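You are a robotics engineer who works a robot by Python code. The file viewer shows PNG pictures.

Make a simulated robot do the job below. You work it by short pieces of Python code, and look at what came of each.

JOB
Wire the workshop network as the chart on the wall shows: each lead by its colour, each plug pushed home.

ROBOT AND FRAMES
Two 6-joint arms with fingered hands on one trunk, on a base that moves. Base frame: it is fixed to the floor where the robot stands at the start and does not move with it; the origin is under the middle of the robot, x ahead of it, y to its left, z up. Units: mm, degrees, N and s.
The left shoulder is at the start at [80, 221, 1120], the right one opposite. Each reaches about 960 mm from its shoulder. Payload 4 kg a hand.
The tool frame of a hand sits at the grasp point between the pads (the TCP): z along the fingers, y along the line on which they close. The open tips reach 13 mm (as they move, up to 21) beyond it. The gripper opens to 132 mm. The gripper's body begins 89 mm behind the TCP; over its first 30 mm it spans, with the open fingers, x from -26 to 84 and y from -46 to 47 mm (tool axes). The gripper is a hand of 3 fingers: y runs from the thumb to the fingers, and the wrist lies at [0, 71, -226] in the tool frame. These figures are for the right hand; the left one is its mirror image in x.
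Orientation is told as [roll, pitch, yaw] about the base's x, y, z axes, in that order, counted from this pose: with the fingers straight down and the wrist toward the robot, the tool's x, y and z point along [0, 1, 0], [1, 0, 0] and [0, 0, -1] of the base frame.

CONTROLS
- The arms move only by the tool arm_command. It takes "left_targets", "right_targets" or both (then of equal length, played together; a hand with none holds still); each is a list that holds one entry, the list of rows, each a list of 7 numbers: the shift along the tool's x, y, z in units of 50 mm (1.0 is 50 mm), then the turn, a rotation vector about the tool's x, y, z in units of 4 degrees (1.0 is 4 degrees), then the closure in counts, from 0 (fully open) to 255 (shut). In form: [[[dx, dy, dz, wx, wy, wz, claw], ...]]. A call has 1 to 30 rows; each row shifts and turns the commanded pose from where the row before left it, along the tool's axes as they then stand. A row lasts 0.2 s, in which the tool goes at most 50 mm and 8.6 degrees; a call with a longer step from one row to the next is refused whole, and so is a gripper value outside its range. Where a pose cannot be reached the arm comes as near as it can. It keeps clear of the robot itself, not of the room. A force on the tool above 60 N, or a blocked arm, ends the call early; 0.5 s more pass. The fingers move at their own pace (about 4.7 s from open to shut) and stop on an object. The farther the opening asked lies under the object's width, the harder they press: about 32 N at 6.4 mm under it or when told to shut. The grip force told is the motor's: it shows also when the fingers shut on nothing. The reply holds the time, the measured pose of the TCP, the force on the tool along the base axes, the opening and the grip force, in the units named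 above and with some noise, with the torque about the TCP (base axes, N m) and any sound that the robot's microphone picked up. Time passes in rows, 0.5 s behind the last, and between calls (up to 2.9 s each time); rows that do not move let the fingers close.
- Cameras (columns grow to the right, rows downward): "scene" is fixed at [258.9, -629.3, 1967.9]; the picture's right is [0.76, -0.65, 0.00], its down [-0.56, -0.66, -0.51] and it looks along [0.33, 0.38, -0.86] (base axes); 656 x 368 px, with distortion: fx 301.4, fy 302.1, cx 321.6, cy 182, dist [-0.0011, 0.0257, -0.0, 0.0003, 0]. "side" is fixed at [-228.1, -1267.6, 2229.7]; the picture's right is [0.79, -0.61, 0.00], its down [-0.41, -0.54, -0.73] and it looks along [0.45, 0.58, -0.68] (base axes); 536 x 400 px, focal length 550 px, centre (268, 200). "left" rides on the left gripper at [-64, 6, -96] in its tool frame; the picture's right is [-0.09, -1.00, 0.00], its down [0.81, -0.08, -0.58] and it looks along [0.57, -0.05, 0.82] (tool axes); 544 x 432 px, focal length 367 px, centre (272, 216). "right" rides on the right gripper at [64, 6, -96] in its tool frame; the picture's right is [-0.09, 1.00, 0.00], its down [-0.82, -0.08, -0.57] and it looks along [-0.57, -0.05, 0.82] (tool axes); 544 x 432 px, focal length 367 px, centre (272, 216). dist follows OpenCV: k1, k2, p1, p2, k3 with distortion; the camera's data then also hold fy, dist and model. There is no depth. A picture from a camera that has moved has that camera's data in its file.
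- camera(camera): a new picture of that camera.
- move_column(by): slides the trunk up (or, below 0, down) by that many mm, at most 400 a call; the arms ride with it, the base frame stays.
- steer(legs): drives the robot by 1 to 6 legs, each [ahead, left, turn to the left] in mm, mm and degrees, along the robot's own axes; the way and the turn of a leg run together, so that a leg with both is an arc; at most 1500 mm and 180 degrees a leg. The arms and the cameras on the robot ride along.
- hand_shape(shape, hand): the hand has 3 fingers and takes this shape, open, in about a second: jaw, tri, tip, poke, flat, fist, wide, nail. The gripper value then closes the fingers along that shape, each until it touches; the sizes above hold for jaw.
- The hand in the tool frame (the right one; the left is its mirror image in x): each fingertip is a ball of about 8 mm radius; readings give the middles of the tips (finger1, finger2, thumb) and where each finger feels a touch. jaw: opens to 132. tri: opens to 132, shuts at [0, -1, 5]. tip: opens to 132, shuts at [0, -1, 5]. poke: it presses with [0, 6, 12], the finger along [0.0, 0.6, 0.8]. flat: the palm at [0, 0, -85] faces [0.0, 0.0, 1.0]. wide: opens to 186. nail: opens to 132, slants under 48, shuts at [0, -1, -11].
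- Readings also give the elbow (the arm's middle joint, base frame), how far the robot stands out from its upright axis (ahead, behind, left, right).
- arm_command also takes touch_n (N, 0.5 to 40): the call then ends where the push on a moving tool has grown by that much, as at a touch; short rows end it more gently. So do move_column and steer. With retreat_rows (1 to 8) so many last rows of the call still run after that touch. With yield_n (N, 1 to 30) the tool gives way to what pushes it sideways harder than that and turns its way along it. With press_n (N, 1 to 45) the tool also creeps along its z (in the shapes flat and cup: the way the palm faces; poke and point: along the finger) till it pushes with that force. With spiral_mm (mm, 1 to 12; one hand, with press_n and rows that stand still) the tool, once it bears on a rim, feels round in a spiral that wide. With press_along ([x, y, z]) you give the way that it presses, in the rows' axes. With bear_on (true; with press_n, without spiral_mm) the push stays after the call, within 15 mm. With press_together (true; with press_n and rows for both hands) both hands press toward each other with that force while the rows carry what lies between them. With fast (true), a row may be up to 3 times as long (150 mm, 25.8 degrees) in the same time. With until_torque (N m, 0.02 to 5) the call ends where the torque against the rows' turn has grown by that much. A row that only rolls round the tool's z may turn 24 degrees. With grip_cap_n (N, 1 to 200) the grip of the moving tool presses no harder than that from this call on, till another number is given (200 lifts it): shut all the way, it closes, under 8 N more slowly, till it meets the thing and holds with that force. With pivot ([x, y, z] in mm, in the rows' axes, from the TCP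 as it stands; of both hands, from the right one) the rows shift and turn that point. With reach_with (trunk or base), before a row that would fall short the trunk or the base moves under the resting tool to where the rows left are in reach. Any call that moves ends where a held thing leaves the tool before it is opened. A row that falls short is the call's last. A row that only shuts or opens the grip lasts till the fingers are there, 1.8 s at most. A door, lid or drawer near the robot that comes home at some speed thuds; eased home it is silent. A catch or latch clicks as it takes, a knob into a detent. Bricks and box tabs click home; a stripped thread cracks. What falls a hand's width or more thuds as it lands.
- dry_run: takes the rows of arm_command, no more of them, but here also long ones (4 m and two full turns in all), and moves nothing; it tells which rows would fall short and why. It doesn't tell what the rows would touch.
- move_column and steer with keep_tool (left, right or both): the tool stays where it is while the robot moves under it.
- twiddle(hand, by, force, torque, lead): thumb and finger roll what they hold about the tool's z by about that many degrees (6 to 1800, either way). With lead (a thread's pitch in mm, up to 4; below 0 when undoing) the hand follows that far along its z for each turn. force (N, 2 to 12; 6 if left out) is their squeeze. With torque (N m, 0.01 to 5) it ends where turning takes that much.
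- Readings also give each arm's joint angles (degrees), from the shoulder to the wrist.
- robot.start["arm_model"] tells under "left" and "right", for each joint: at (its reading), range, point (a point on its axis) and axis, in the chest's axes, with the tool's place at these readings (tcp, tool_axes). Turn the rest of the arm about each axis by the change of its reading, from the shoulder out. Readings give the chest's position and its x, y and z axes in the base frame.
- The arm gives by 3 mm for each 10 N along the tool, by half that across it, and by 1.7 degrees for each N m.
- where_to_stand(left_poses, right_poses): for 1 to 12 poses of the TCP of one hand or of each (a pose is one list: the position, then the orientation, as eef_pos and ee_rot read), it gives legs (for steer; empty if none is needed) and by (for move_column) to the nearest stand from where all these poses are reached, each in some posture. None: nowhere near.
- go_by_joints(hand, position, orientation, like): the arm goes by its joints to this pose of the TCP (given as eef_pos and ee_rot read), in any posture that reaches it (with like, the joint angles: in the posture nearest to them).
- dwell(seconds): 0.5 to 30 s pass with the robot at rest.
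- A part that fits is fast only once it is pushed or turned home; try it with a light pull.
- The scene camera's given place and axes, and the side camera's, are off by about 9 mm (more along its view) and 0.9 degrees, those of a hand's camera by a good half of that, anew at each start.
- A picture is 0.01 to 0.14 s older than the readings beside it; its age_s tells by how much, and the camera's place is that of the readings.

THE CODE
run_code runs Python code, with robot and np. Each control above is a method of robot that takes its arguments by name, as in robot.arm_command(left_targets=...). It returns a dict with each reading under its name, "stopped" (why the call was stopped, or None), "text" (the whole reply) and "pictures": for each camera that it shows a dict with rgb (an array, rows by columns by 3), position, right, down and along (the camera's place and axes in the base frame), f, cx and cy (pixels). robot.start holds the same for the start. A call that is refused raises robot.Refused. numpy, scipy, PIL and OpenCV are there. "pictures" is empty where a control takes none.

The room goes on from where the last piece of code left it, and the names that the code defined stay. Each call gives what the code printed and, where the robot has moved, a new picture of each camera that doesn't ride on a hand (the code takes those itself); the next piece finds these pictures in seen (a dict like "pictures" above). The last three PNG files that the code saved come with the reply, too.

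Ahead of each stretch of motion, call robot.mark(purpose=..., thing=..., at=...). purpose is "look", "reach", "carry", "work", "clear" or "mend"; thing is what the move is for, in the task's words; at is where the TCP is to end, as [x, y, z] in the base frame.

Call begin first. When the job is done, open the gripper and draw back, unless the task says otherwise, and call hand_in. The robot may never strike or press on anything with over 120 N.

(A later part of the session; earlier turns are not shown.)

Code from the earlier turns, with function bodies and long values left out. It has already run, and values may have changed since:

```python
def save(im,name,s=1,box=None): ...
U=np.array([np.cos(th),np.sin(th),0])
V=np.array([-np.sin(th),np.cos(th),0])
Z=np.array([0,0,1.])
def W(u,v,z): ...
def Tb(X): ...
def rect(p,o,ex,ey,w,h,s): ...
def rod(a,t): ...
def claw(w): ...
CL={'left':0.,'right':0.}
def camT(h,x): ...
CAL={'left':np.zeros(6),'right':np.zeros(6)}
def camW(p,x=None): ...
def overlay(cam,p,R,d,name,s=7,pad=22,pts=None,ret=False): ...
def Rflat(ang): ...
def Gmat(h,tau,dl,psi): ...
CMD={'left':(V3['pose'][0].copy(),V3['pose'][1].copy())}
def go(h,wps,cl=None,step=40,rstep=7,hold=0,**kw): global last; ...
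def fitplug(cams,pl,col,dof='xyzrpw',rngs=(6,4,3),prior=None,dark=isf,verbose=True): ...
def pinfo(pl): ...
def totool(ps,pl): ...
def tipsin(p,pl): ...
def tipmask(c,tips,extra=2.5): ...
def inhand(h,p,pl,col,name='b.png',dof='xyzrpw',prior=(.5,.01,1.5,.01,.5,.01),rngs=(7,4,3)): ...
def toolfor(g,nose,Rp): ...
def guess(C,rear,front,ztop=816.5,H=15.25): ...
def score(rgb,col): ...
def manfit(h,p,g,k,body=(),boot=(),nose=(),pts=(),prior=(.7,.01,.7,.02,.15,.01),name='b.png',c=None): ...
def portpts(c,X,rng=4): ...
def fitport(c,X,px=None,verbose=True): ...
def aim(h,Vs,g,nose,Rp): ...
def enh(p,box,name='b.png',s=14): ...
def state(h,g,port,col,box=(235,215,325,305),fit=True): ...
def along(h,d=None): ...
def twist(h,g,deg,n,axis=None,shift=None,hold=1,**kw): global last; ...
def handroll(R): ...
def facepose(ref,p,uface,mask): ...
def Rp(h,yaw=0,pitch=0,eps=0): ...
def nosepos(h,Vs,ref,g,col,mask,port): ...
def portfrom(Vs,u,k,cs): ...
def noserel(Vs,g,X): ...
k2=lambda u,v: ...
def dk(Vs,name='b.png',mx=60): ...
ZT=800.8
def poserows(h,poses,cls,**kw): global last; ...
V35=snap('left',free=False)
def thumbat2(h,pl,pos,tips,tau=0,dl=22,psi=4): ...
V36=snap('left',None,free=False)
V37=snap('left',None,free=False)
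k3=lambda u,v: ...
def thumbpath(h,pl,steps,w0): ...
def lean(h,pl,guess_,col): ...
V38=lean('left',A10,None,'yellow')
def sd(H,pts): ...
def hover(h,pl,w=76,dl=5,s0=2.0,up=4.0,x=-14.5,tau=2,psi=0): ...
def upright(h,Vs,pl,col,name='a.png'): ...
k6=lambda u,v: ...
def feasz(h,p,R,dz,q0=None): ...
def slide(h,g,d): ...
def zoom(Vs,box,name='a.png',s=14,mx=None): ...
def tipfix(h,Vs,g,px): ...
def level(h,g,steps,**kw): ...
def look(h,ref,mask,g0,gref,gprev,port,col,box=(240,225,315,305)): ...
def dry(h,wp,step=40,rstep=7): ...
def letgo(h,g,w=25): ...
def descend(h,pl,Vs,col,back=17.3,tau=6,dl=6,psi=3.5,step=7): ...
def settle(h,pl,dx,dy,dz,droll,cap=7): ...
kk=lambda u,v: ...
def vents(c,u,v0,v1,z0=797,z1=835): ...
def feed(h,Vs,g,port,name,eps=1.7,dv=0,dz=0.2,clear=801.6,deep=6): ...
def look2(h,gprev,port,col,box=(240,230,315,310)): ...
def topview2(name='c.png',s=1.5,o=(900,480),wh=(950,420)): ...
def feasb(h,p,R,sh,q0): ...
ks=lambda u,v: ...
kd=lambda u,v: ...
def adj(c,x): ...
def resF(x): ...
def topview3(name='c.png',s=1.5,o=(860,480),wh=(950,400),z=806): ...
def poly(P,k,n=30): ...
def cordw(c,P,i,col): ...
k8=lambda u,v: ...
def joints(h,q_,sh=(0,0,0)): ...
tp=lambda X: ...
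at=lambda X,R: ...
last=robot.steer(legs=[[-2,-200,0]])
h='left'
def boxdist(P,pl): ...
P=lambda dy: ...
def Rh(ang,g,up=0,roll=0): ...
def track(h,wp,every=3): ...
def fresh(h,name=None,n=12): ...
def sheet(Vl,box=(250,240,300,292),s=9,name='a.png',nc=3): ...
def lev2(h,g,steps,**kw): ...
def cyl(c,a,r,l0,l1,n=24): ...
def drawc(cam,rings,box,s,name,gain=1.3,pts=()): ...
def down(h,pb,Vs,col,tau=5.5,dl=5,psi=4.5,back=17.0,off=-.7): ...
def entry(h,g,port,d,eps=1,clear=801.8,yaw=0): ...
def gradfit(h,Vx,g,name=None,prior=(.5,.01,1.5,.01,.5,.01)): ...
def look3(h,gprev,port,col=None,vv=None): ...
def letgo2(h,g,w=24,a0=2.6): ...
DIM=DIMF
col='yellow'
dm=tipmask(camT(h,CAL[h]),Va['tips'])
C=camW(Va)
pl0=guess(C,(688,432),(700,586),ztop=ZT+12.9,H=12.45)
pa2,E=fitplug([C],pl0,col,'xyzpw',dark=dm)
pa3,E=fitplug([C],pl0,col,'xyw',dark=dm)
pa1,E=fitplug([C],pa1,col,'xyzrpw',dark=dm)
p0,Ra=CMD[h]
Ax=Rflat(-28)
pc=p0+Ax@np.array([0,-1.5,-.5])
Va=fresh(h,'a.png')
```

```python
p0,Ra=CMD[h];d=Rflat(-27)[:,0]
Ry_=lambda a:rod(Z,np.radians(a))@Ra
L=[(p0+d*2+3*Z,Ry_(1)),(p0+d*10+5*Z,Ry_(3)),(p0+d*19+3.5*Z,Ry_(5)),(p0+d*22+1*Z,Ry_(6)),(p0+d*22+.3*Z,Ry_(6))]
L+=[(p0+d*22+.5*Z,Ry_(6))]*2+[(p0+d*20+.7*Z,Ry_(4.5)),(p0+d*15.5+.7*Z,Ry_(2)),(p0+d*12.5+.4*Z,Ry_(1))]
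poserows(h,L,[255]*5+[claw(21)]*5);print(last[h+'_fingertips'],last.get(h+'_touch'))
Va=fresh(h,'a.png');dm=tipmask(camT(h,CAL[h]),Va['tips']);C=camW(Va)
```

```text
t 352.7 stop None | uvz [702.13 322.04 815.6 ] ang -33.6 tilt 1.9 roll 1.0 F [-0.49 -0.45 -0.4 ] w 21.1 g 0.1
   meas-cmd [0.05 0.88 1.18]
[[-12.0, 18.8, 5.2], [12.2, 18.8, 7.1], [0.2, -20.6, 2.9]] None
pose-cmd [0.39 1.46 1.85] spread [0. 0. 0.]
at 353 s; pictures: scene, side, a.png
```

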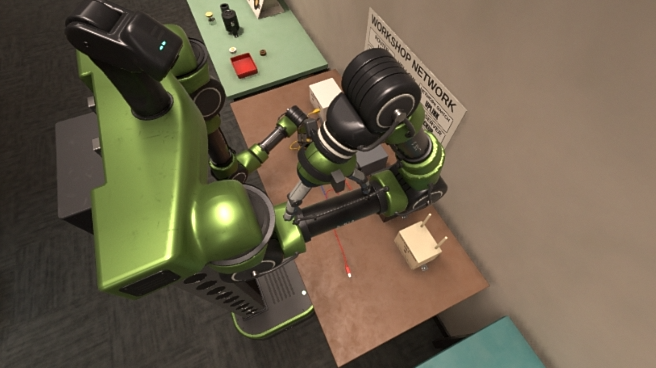

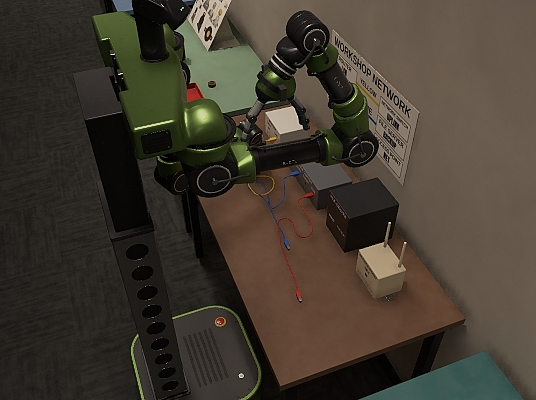

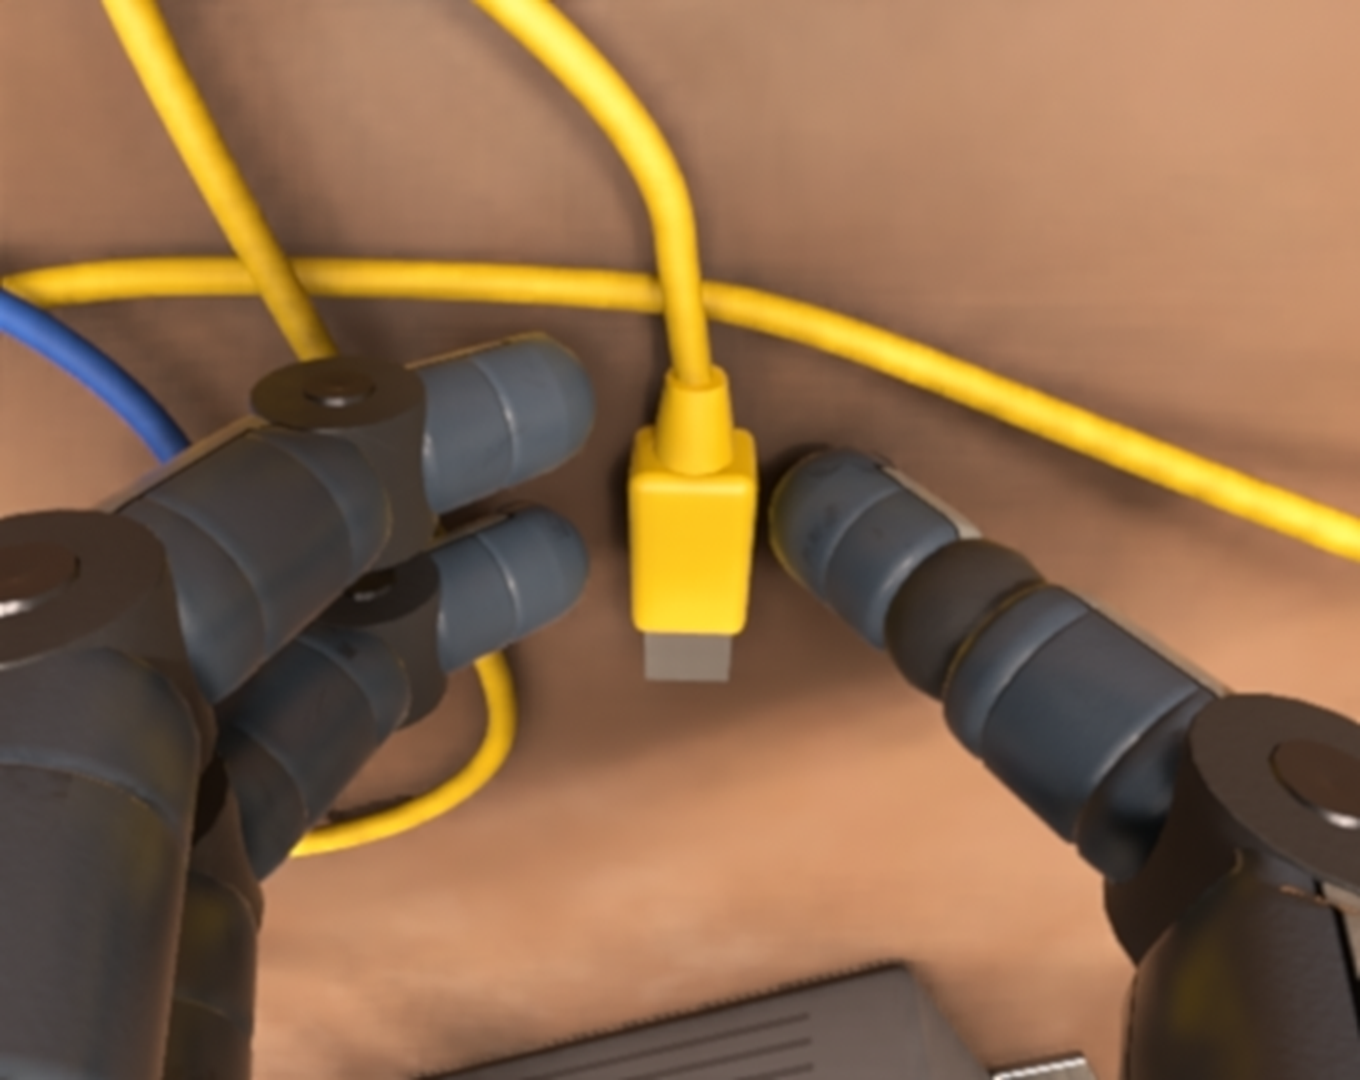

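```python
pl0=guess(C,(693,487),(690,632),ztop=ZT+12.9,H=12.45)
pa1,E=fitplug([C],pl0,col,'xyzrpw',dark=dm);pinfo(pa1);print(tipsin(Va,pa1))
pa2,E=fitplug([C],pl0,col,'xyzw',dark=dm);pinfo(pa2);print(tipsin(Va,pa2));print(totool(Va['pose'],pa2)[0])
```

```text
guess len 23.4 ang -29.2
fit xyzrpw [-1.57  0.03 -1.61  0.61 -0.06  0.33] res 0.19 [143]
plug front [720.71 315.06 809.07] ang -29.6 pitch -0.1 roll -0.6
[[-32.7  19.8  -2.8]
 [ -8.5  21.5  -1.8]
 [-17.9 -18.8  -4.4]]
fit xyzw [-1.57  0.05 -1.6   0.48] res 0.19 [143]
plug front [720.68 315.01 809.07] ang -29.7 pitch 0.0 roll 0.0
[[-32.6  19.8  -2.6]
 [ -8.4  21.5  -1.5]
 [-17.9 -18.7  -4.6]]
[19.12 -3.2   8.5 ]
at 353 s; pictures: none, as the robot has not moved
```

```python
p0,Ra=CMD[h];Ax=pa2[1]
pc=p0+Ax@np.array([0.6,-1.0,.5]);Rc_=rod(Z,np.radians(-2))@Ra
robot.mark(purpose='reach',thing='loose yellow plug',at=pc.tolist())
poserows(h,[(pc,Rc_)]*5,[CL[h]]+[255]*4,grip_cap_n=5);print(last[h+'_fingertips'],last.get(h+'_touch'))
Va=fresh(h,'a.png');gA=inhand(h,Va,(np.array([18.5,-2.5,7.8]),Gmat(h,2,-2,6).T),col)
```

```text
t 354.8 stop None | uvz [703.13 321.81 814.9 ] ang -35.3 tilt 1.9 roll 1.2 F [ 0.17 -0.58  1.1 ] w 10.8 g 5.4
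   meas-cmd [ 0.36 -0.04  0.22]
[[-11.6, 11.4, 5.4], [12.6, 12.0, 4.5], [1.2, -15.3, 3.5]] [[-9.2, 6.7, 5.9], [10.8, 6.3, 5.1], [-0.1, -10.9, 5.6]]
pose-cmd [1.03 0.42 0.12] spread [0. 0. 0.]
fit xyzrpw [ 0.37 -0.67 -0.11 -1.57 -0.45  0.8 ] res 0.12 [80]
in hand: front [18.81 -3.03  7.78] psi,tau,delta [ 5.26  2.29 -0.39] 
tips in plug frame [[-31.7, 11.6, -1.3], [-7.7, 14.4, -3.1], [-16.6, -13.9, -3.5]]
crop 227 122 7
at 355 s; pictures: scene, side, a.png, b.png
```

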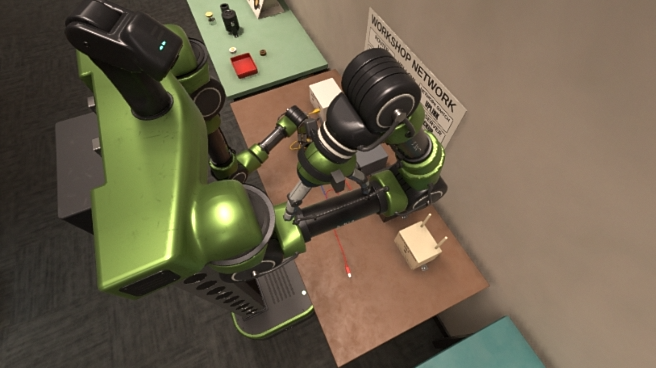

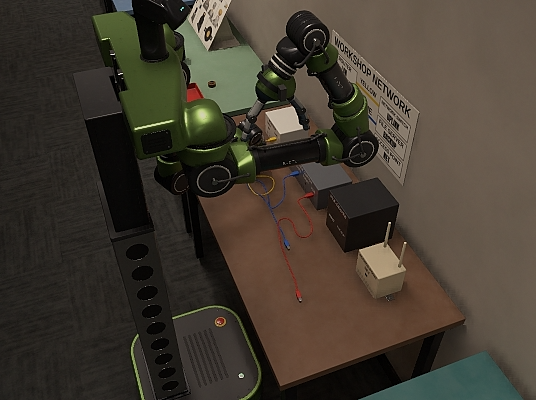

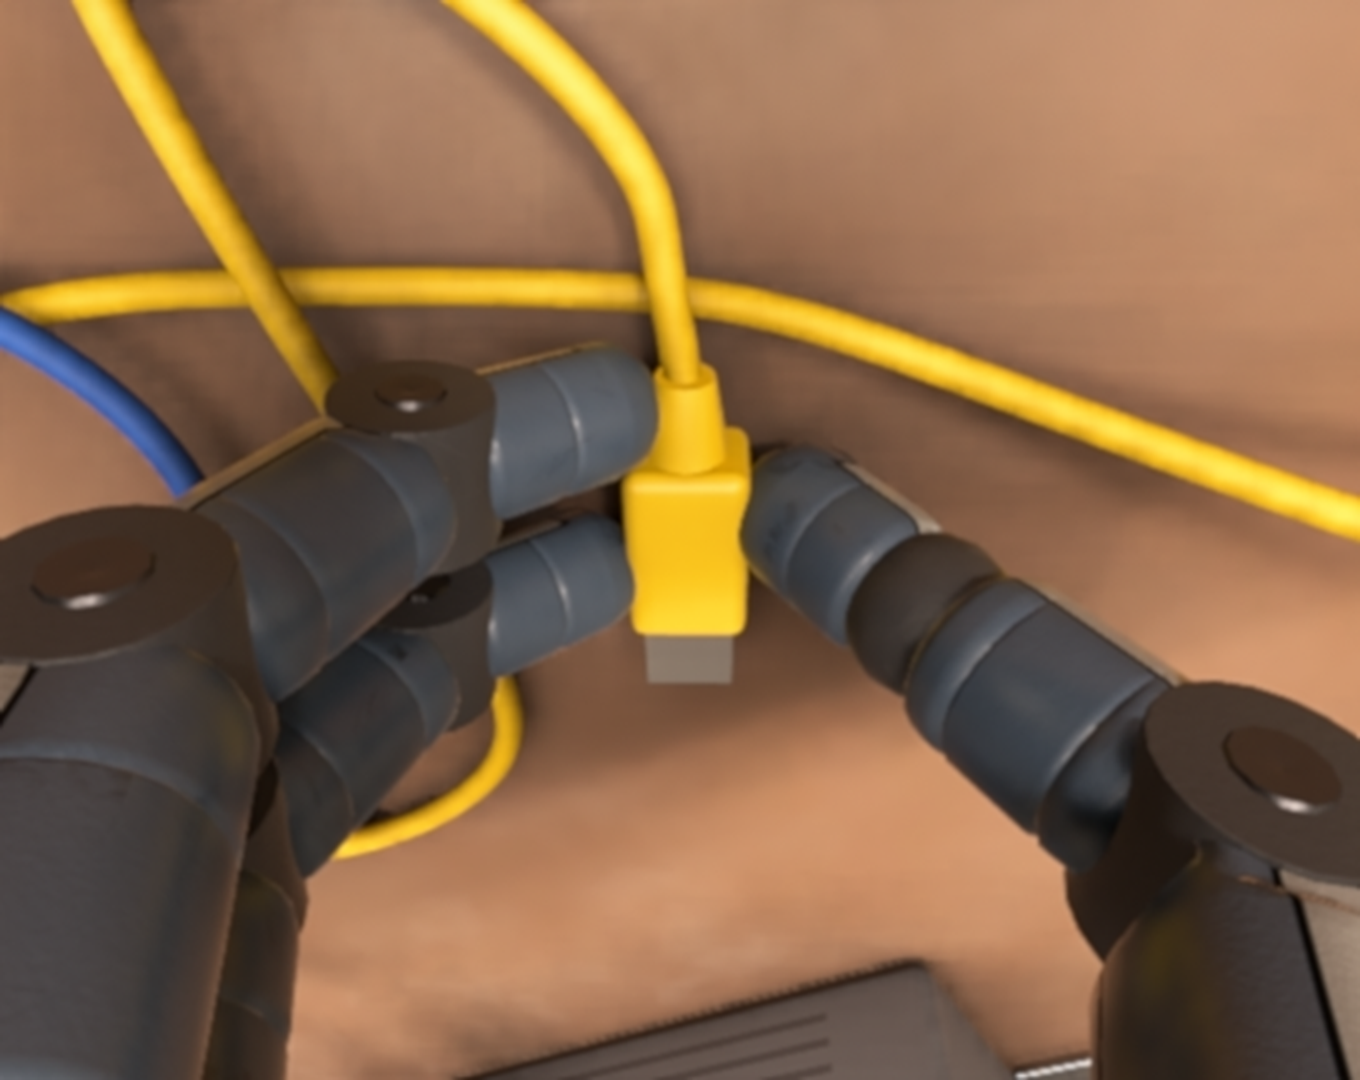

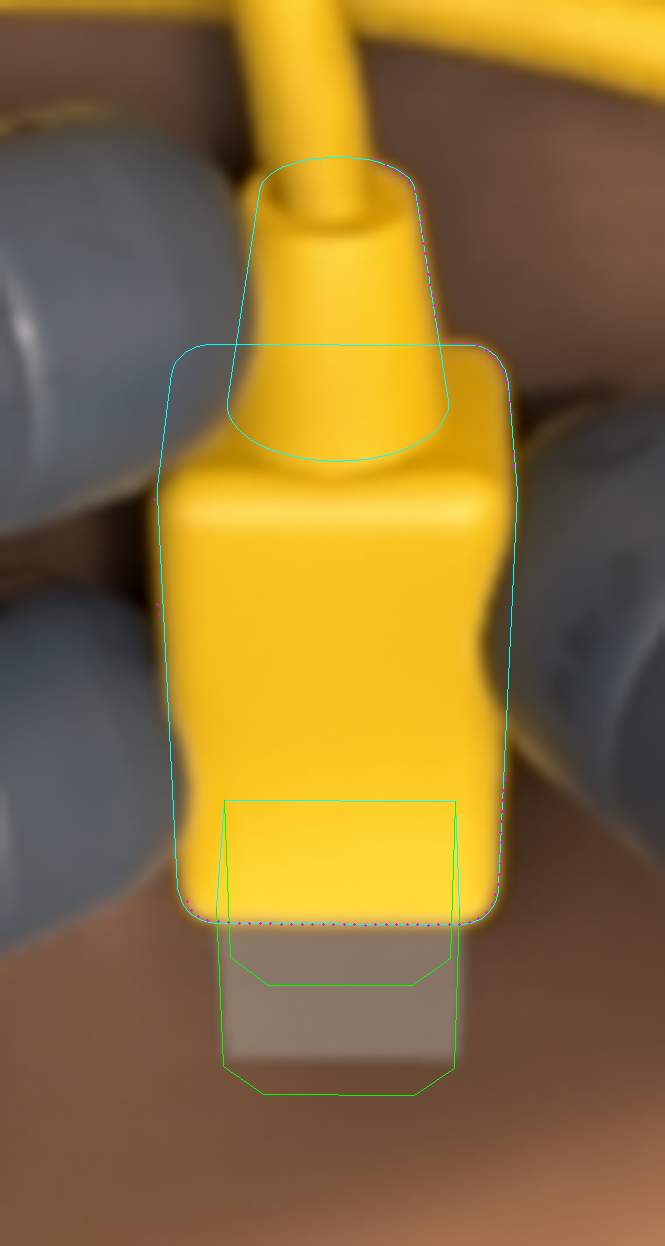

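```python
UP=np.array([830.6,266.5,849.65])
pE,RE=toolfor(gA,UP+[-12,0,0],Rflat(0))
p0,Ra=CMD[h]
wp=[(p0+W(4,-2,12),Ra),(W(750,285,853),Rh(-10,gA)),(pE,RE)]
if dry(h,wp,20):
    robot.mark(purpose='carry',thing='yellow plug to SWITCH UPLINK',at=pE.tolist())
    go(h,wp,step=18,grip_cap_n=6)
    Vs=fresh(h,'a.png');g1=inhand(h,Vs,gA,col);g1=gradfit(h,Vs,g1,'b.png');noserel(Vs,g1,UP)
    C=camW(Vs);print(fitport(C,UP))
```

```text
8 every row is in reach
t 357.0 stop None | uvz [785.64 264.96 857.1 ] ang -5.7 tilt 2.0 roll 0.3 F [ 0.14 -0.48 -0.3 ] w 9.4 g 6.1
   meas-cmd [ 0.25 -0.22  0.32] [ 0.06  0.25 -0.36]
pose-cmd [ 1.27 -0.11  0.23] spread [0. 0. 0.]
fit xyzrpw [-0.22  0.12  0.36  1.49 -2.76  0.15] res 0.11 [93]
in hand: front [18.55 -2.86  8.76] psi,tau,delta [ 5.03  5.18 -1.63] 
tips in plug frame [[-31.5, 11.4, -1.0], [-8.1, 14.0, -3.1], [-16.6, -14.1, -3.3]]
crop 226 122 7
grad: front [18.68 -2.96  8.9 ] psi,tau,delta [ 5.1   5.58 -1.4 ] res 0.16 81
plug front [806.85 266.22 848.68] ang -0.4 pitch -3.4 roll -1.3
crop 226 123 7
plug front [806.85 266.22 848.68] ang -0.4 pitch -3.4 roll -1.3
nose-port [-10.78  -0.36  -1.74]
port [830.6  266.02 850.02] size [np.float64(12.68), np.float64(8.45)]
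[830.6  266.02 850.02]
at 357 s; pictures: scene, side, a.png, b.png
```

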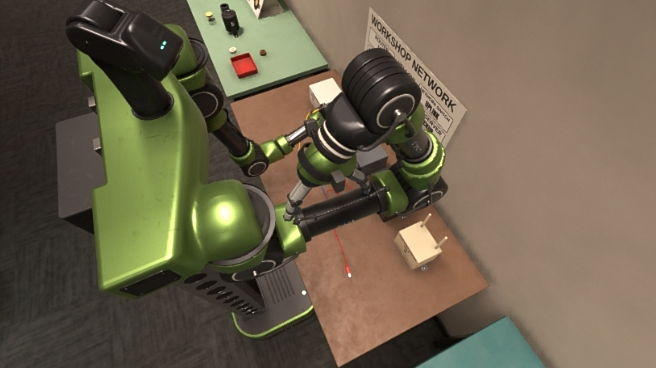

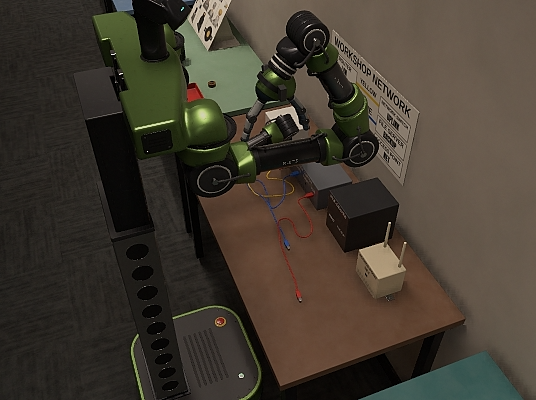

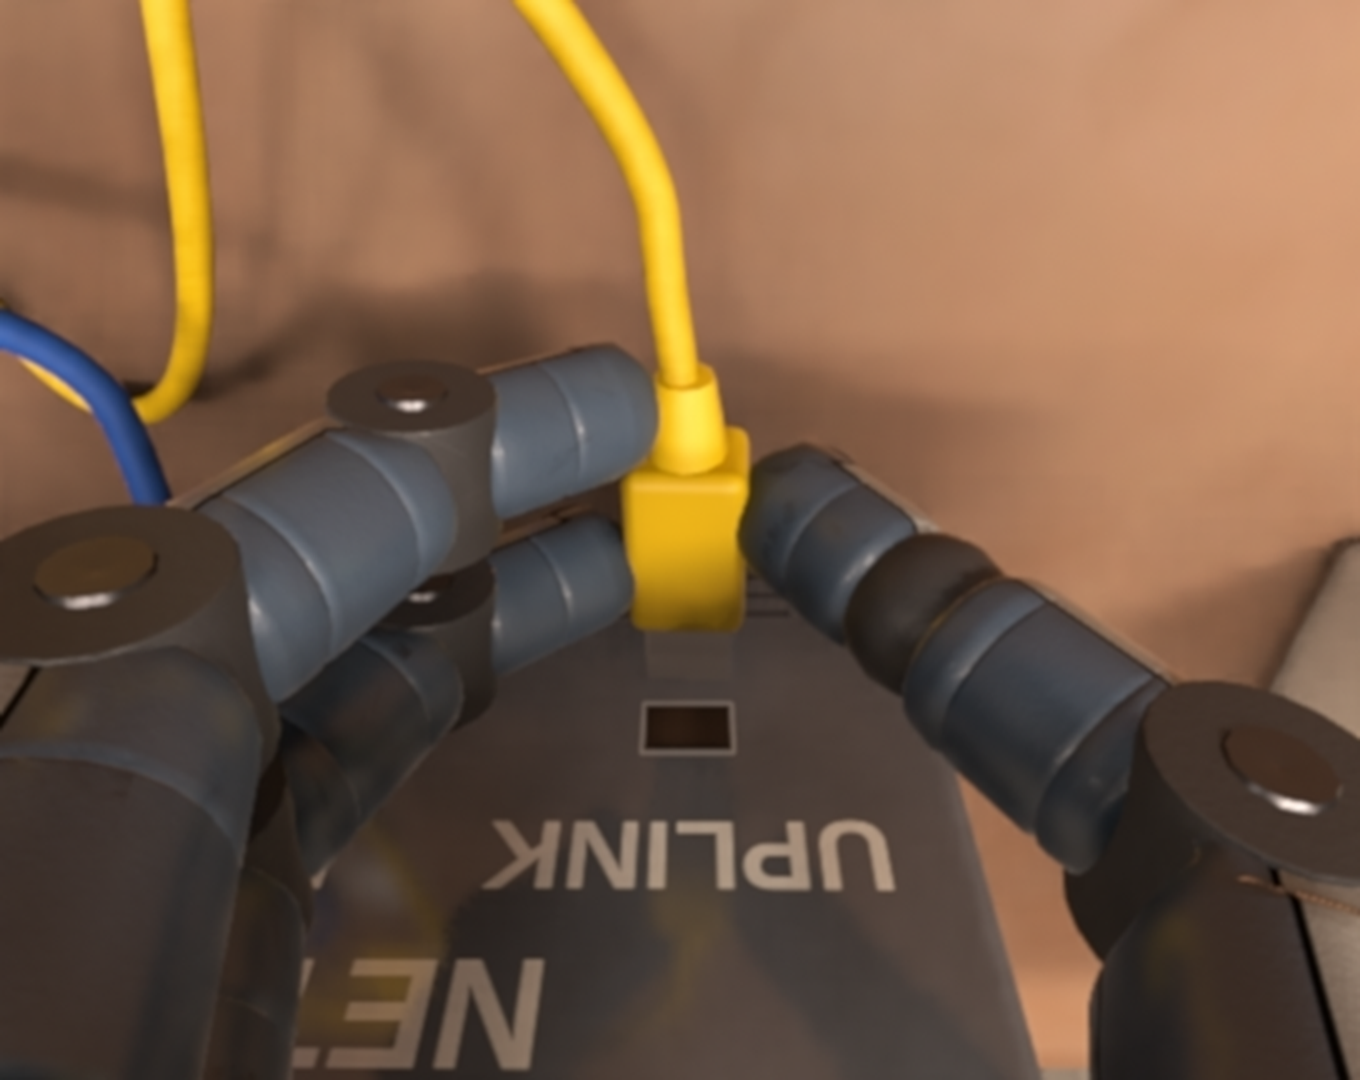

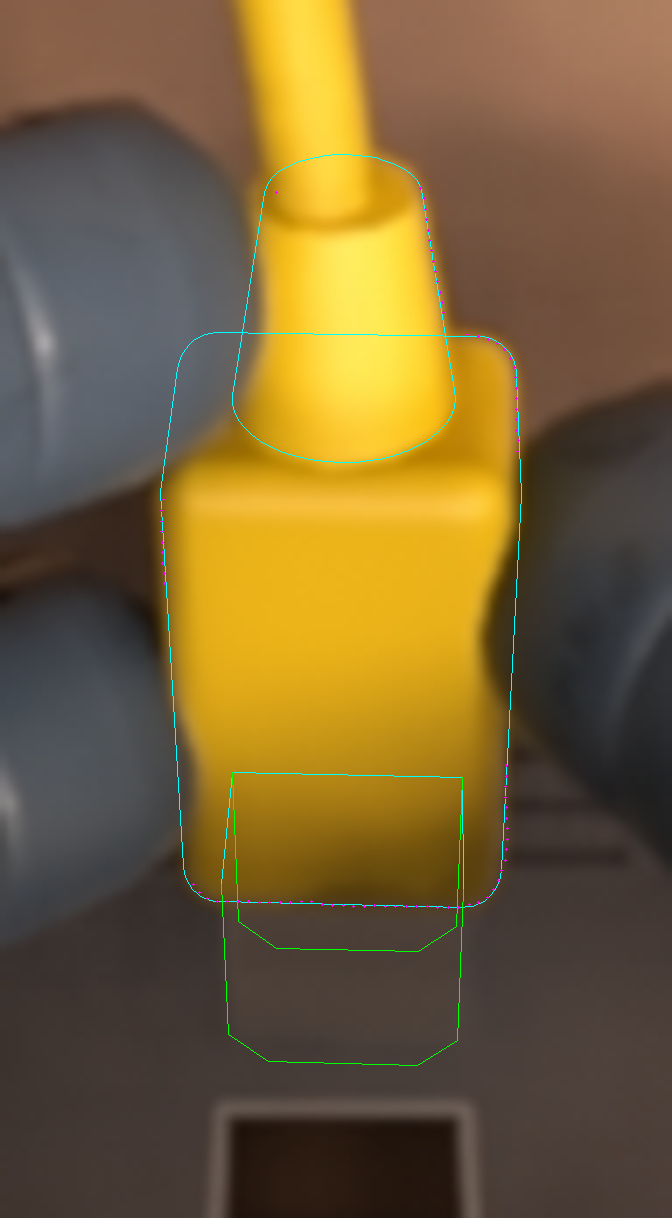

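```python
pT,RT=aim(h,Vs,g1,np.array([830.6-2.0,266.02,849.8]),Rflat(0))
robot.mark(purpose='work',thing='yellow plug into SWITCH UPLINK',at=(pT+15*U).tolist())
go(h,[(pT,RT)],step=3.5,grip_cap_n=5)
Vs=fresh(h);g2=gradfit(h,Vs,g1,'b.png');noserel(Vs,g2,UP);zoom(Vs,(235,235,320,320),s=12)
C=camW(Vs);r=rect(C,W(830.6,UP[1]+15,849.65+12),-V,-Z,30,24,30);save((r/np.percentile(r,99.8)).clip(0,1)*255,'c.png')
```

```text
t 358.2 stop None | uvz [795.46 263.74 856.  ] ang -5.2 tilt 5.7 roll 1.3 F [0.37 0.52 0.3 ] w 10.0 g 4.9
   meas-cmd [ 1.02 -0.49 -0.34] [ 0.08  0.11 -0.29]
pose-cmd [ 1.39  0.41 -0.01] spread [0. 0. 0.]
grad: front [18.59 -2.77  8.29] psi,tau,delta [ 4.96  4.68 -1.98] res 0.10 78
plug front [815.67 266.42 850.19] ang -0.0 pitch 1.0 roll -0.6
crop 226 122 7
plug front [815.67 266.42 850.19] ang -0.0 pitch 1.0 roll -0.6
nose-port [-1.93 -0.08  0.78]
at 358 s; pictures: scene, side, b.png, a.png, c.png
```

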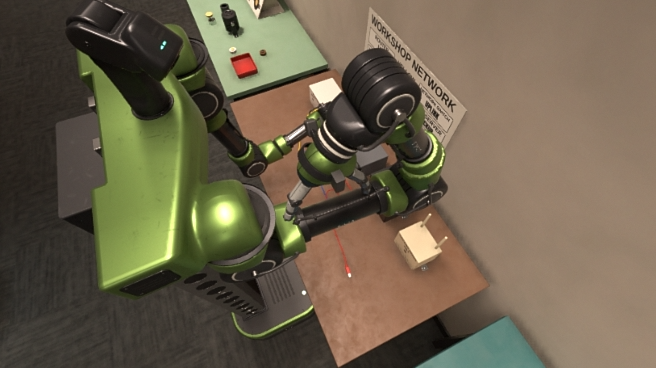

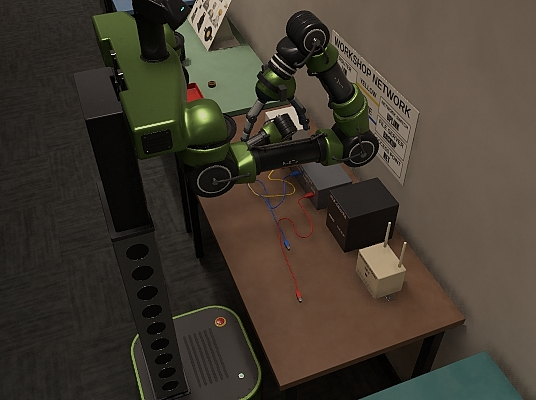

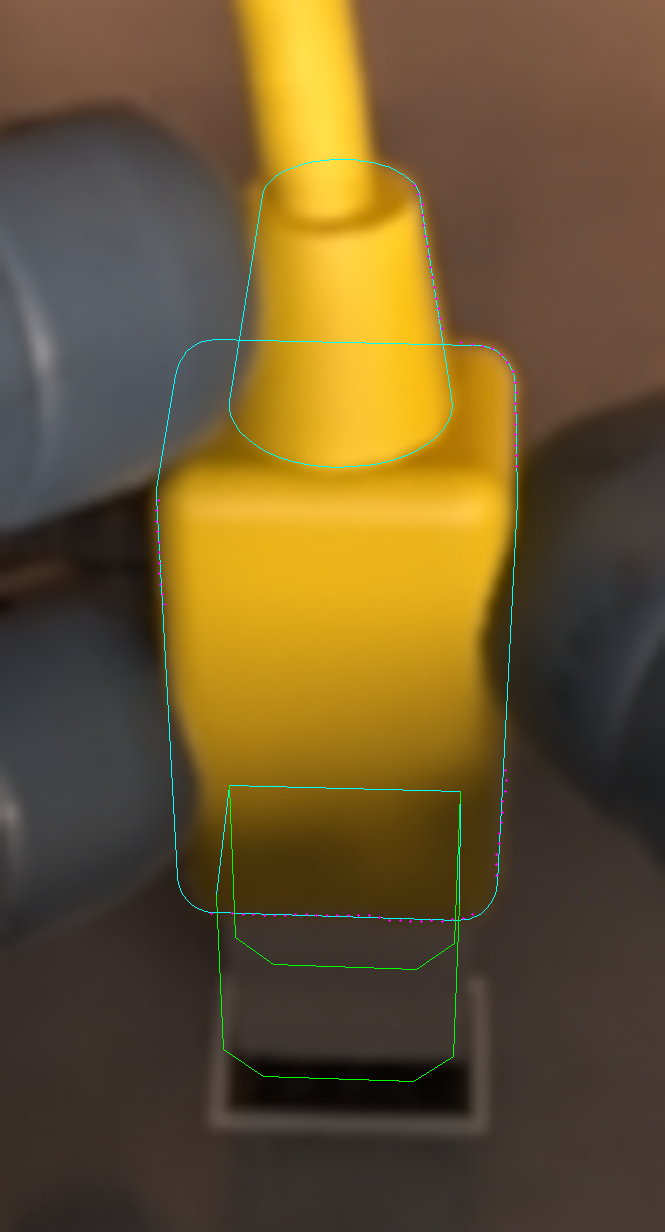

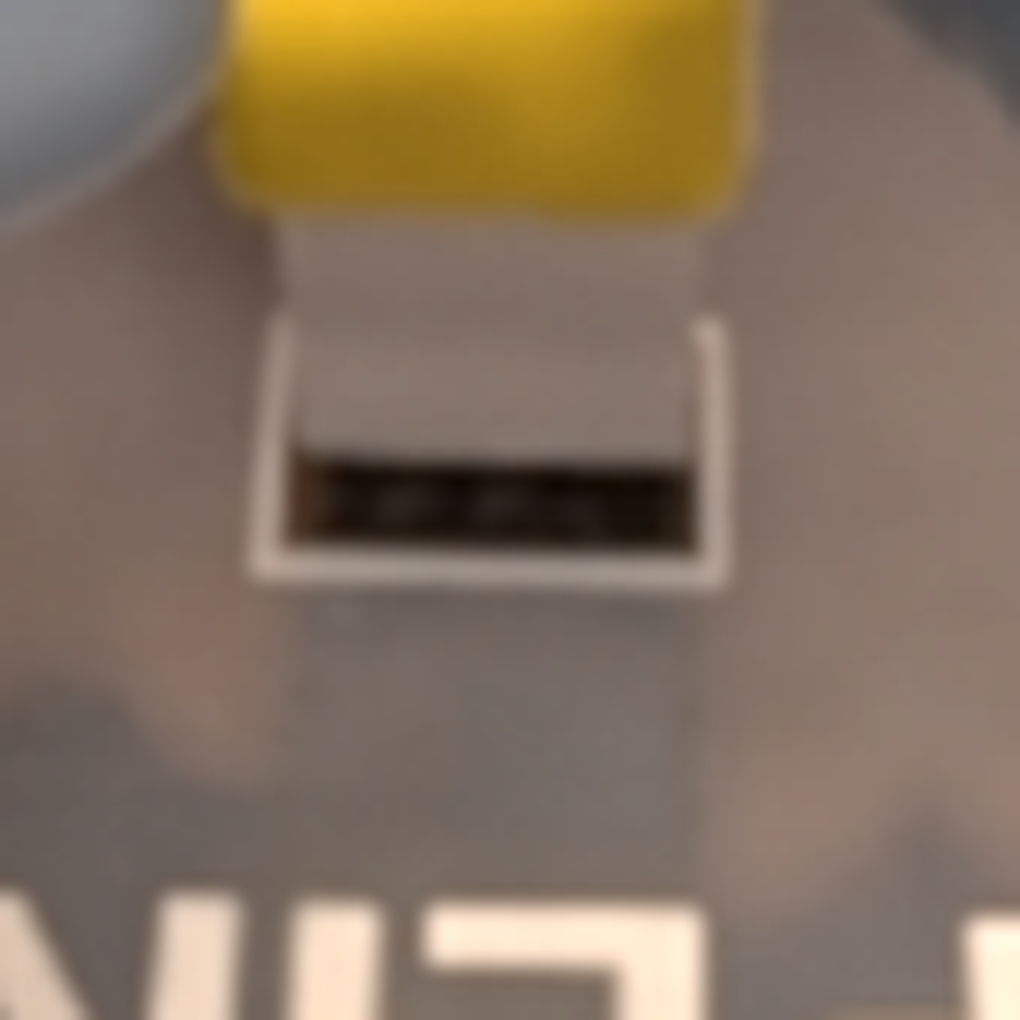

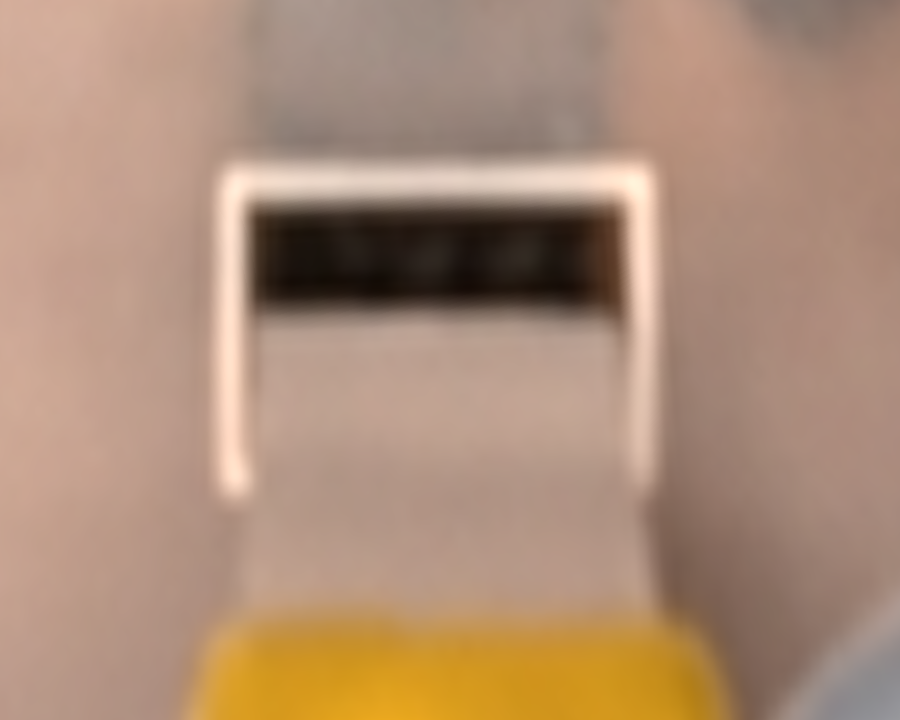

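```python
lev2(h,g2,[(1.3*i,0,0,0,0) for i in range(1,8)],touch_n=4)
Vs=fresh(h);g3=gradfit(h,Vs,g2,'b.png');noserel(Vs,g3,UP);zoom(Vs,(235,235,320,320),s=12)
```

```text
t 360.2 stop stopped in row 7 (left hand): the force on the tool changed by as much as was asked; the commanded pose now lies on the row's line, as far along as the tool got | uvz [801.49 264.85 856.8 ] ang -5.2 tilt 5.7 roll 1.4 F [-1.6 -1.3  0.2] w 9.9 g 4.5
   meas-cmd [-2.14  0.06 -0.15]
[[-12.0, 10.6, 6.1], [12.5, 12.3, 5.1], [1.2, -15.3, 3.5]] [[-9.2, 5.7, 5.7], [11.2, 6.2, 5.1], [1.1, -7.6, 3.9]] [-0.02  0.04 -0.01]
["stopped in row 7 (left hand): the force on the tool changed by as much as was asked; the commanded pose now lies on the row's line, as far along as the tool got"]
pose-cmd [ 0.28  0.34 -0.27] spread [0. 0. 0.]
grad: front [18.13 -2.54  7.53] psi,tau,delta [ 4.7   4.44 -1.53] res 0.18 57
plug front [820.97 266.2  850.49] ang -0.4 pitch 1.2 roll 0.0
crop 225 122 7
plug front [820.97 266.2  850.49] ang -0.4 pitch 1.2 roll 0.0
nose-port [ 3.37 -0.39  1.12]
at 360 s; pictures: scene, side, b.png, a.png
```

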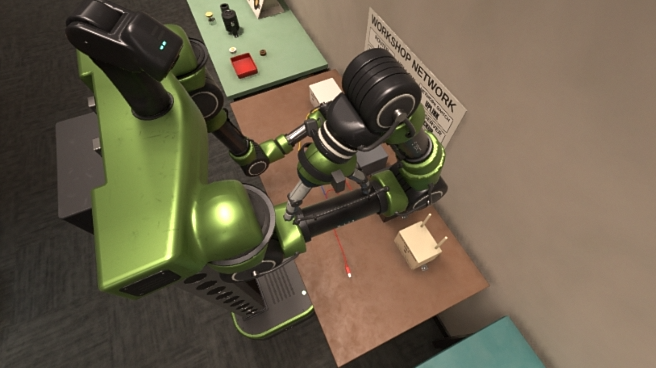

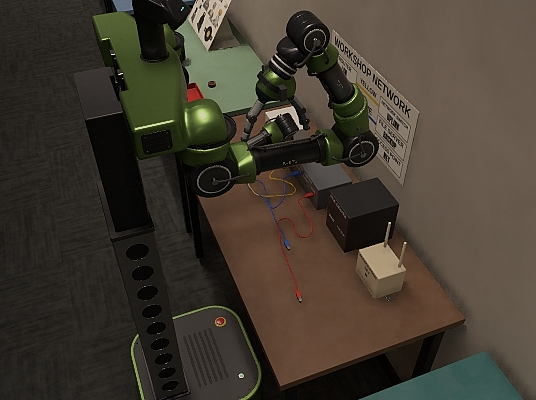

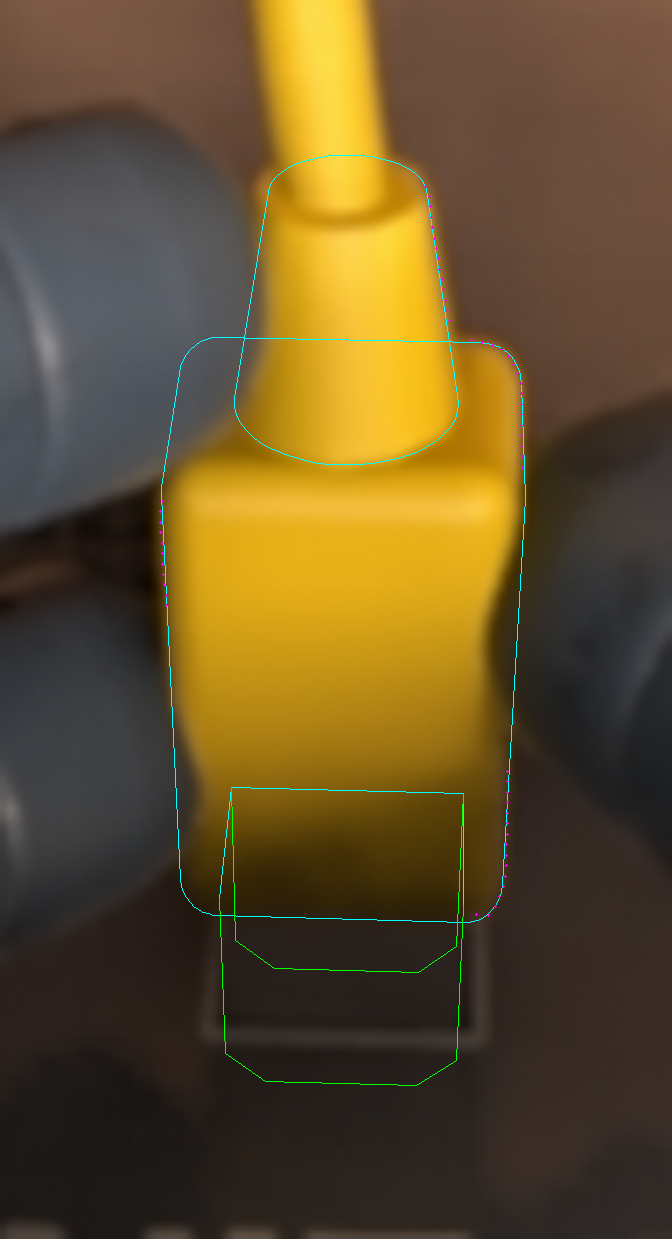

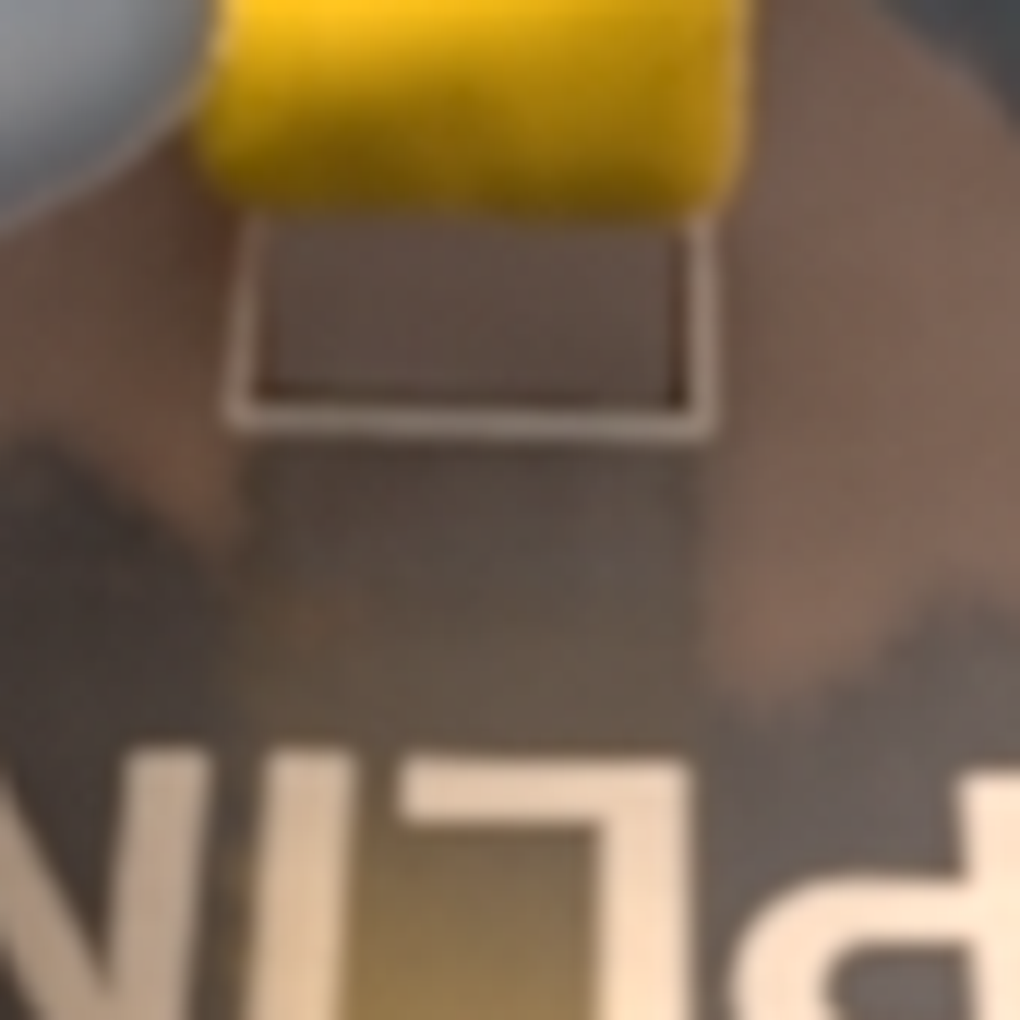

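```python
lev2(h,g3,[(1.3*i-.6,-0.06*min(i,6),0,0,0) for i in range(1,12)],touch_n=10,grip_cap_n=9)
Vs=fresh(h,'b.png');g4=gradfit(h,Vs,g3);noserel(Vs,g4,UP);zoom(Vs,(235,215,320,300),s=12)
```

```text
t 362.8 stop stopped in row 10 (left hand): the force on the tool changed by as much as was asked; the commanded pose now lies on the row's line, as far along as the tool got | uvz [805.13 264.86 856.  ] ang -5.0 tilt 5.1 roll 1.5 F [-4.13 -1.19  0.1 ] w 9.4 g 9.3
   meas-cmd [-9.18  0.27 -0.43]
[[-12.0, 10.9, 5.1], [12.5, 12.3, 5.1], [-0.3, -14.5, 4.7]] [[-9.1, 5.8, 5.2], [10.7, 5.6, 4.0], [1.3, -7.8, 4.3]] [-0.04  0.02  0.03]
["stopped in row 10 (left hand): the force on the tool changed by as much as was asked; the commanded pose now lies on the row's line, as far along as the tool got"]
pose-cmd [1.16 0.24 0.1 ] spread [0. 0. 0.]
grad: front [18.   -2.62  6.96] psi,tau,delta [ 5.17  2.74 -1.62] res 0.14 55
plug front [826.15 266.18 850.81] ang 0.3 pitch 2.4 roll 0.2
plug front [826.15 266.18 850.81] ang 0.3 pitch 2.4 roll 0.2
nose-port [ 8.53 -0.25  1.7 ]
at 363 s; pictures: scene, side, b.png, a.png
```

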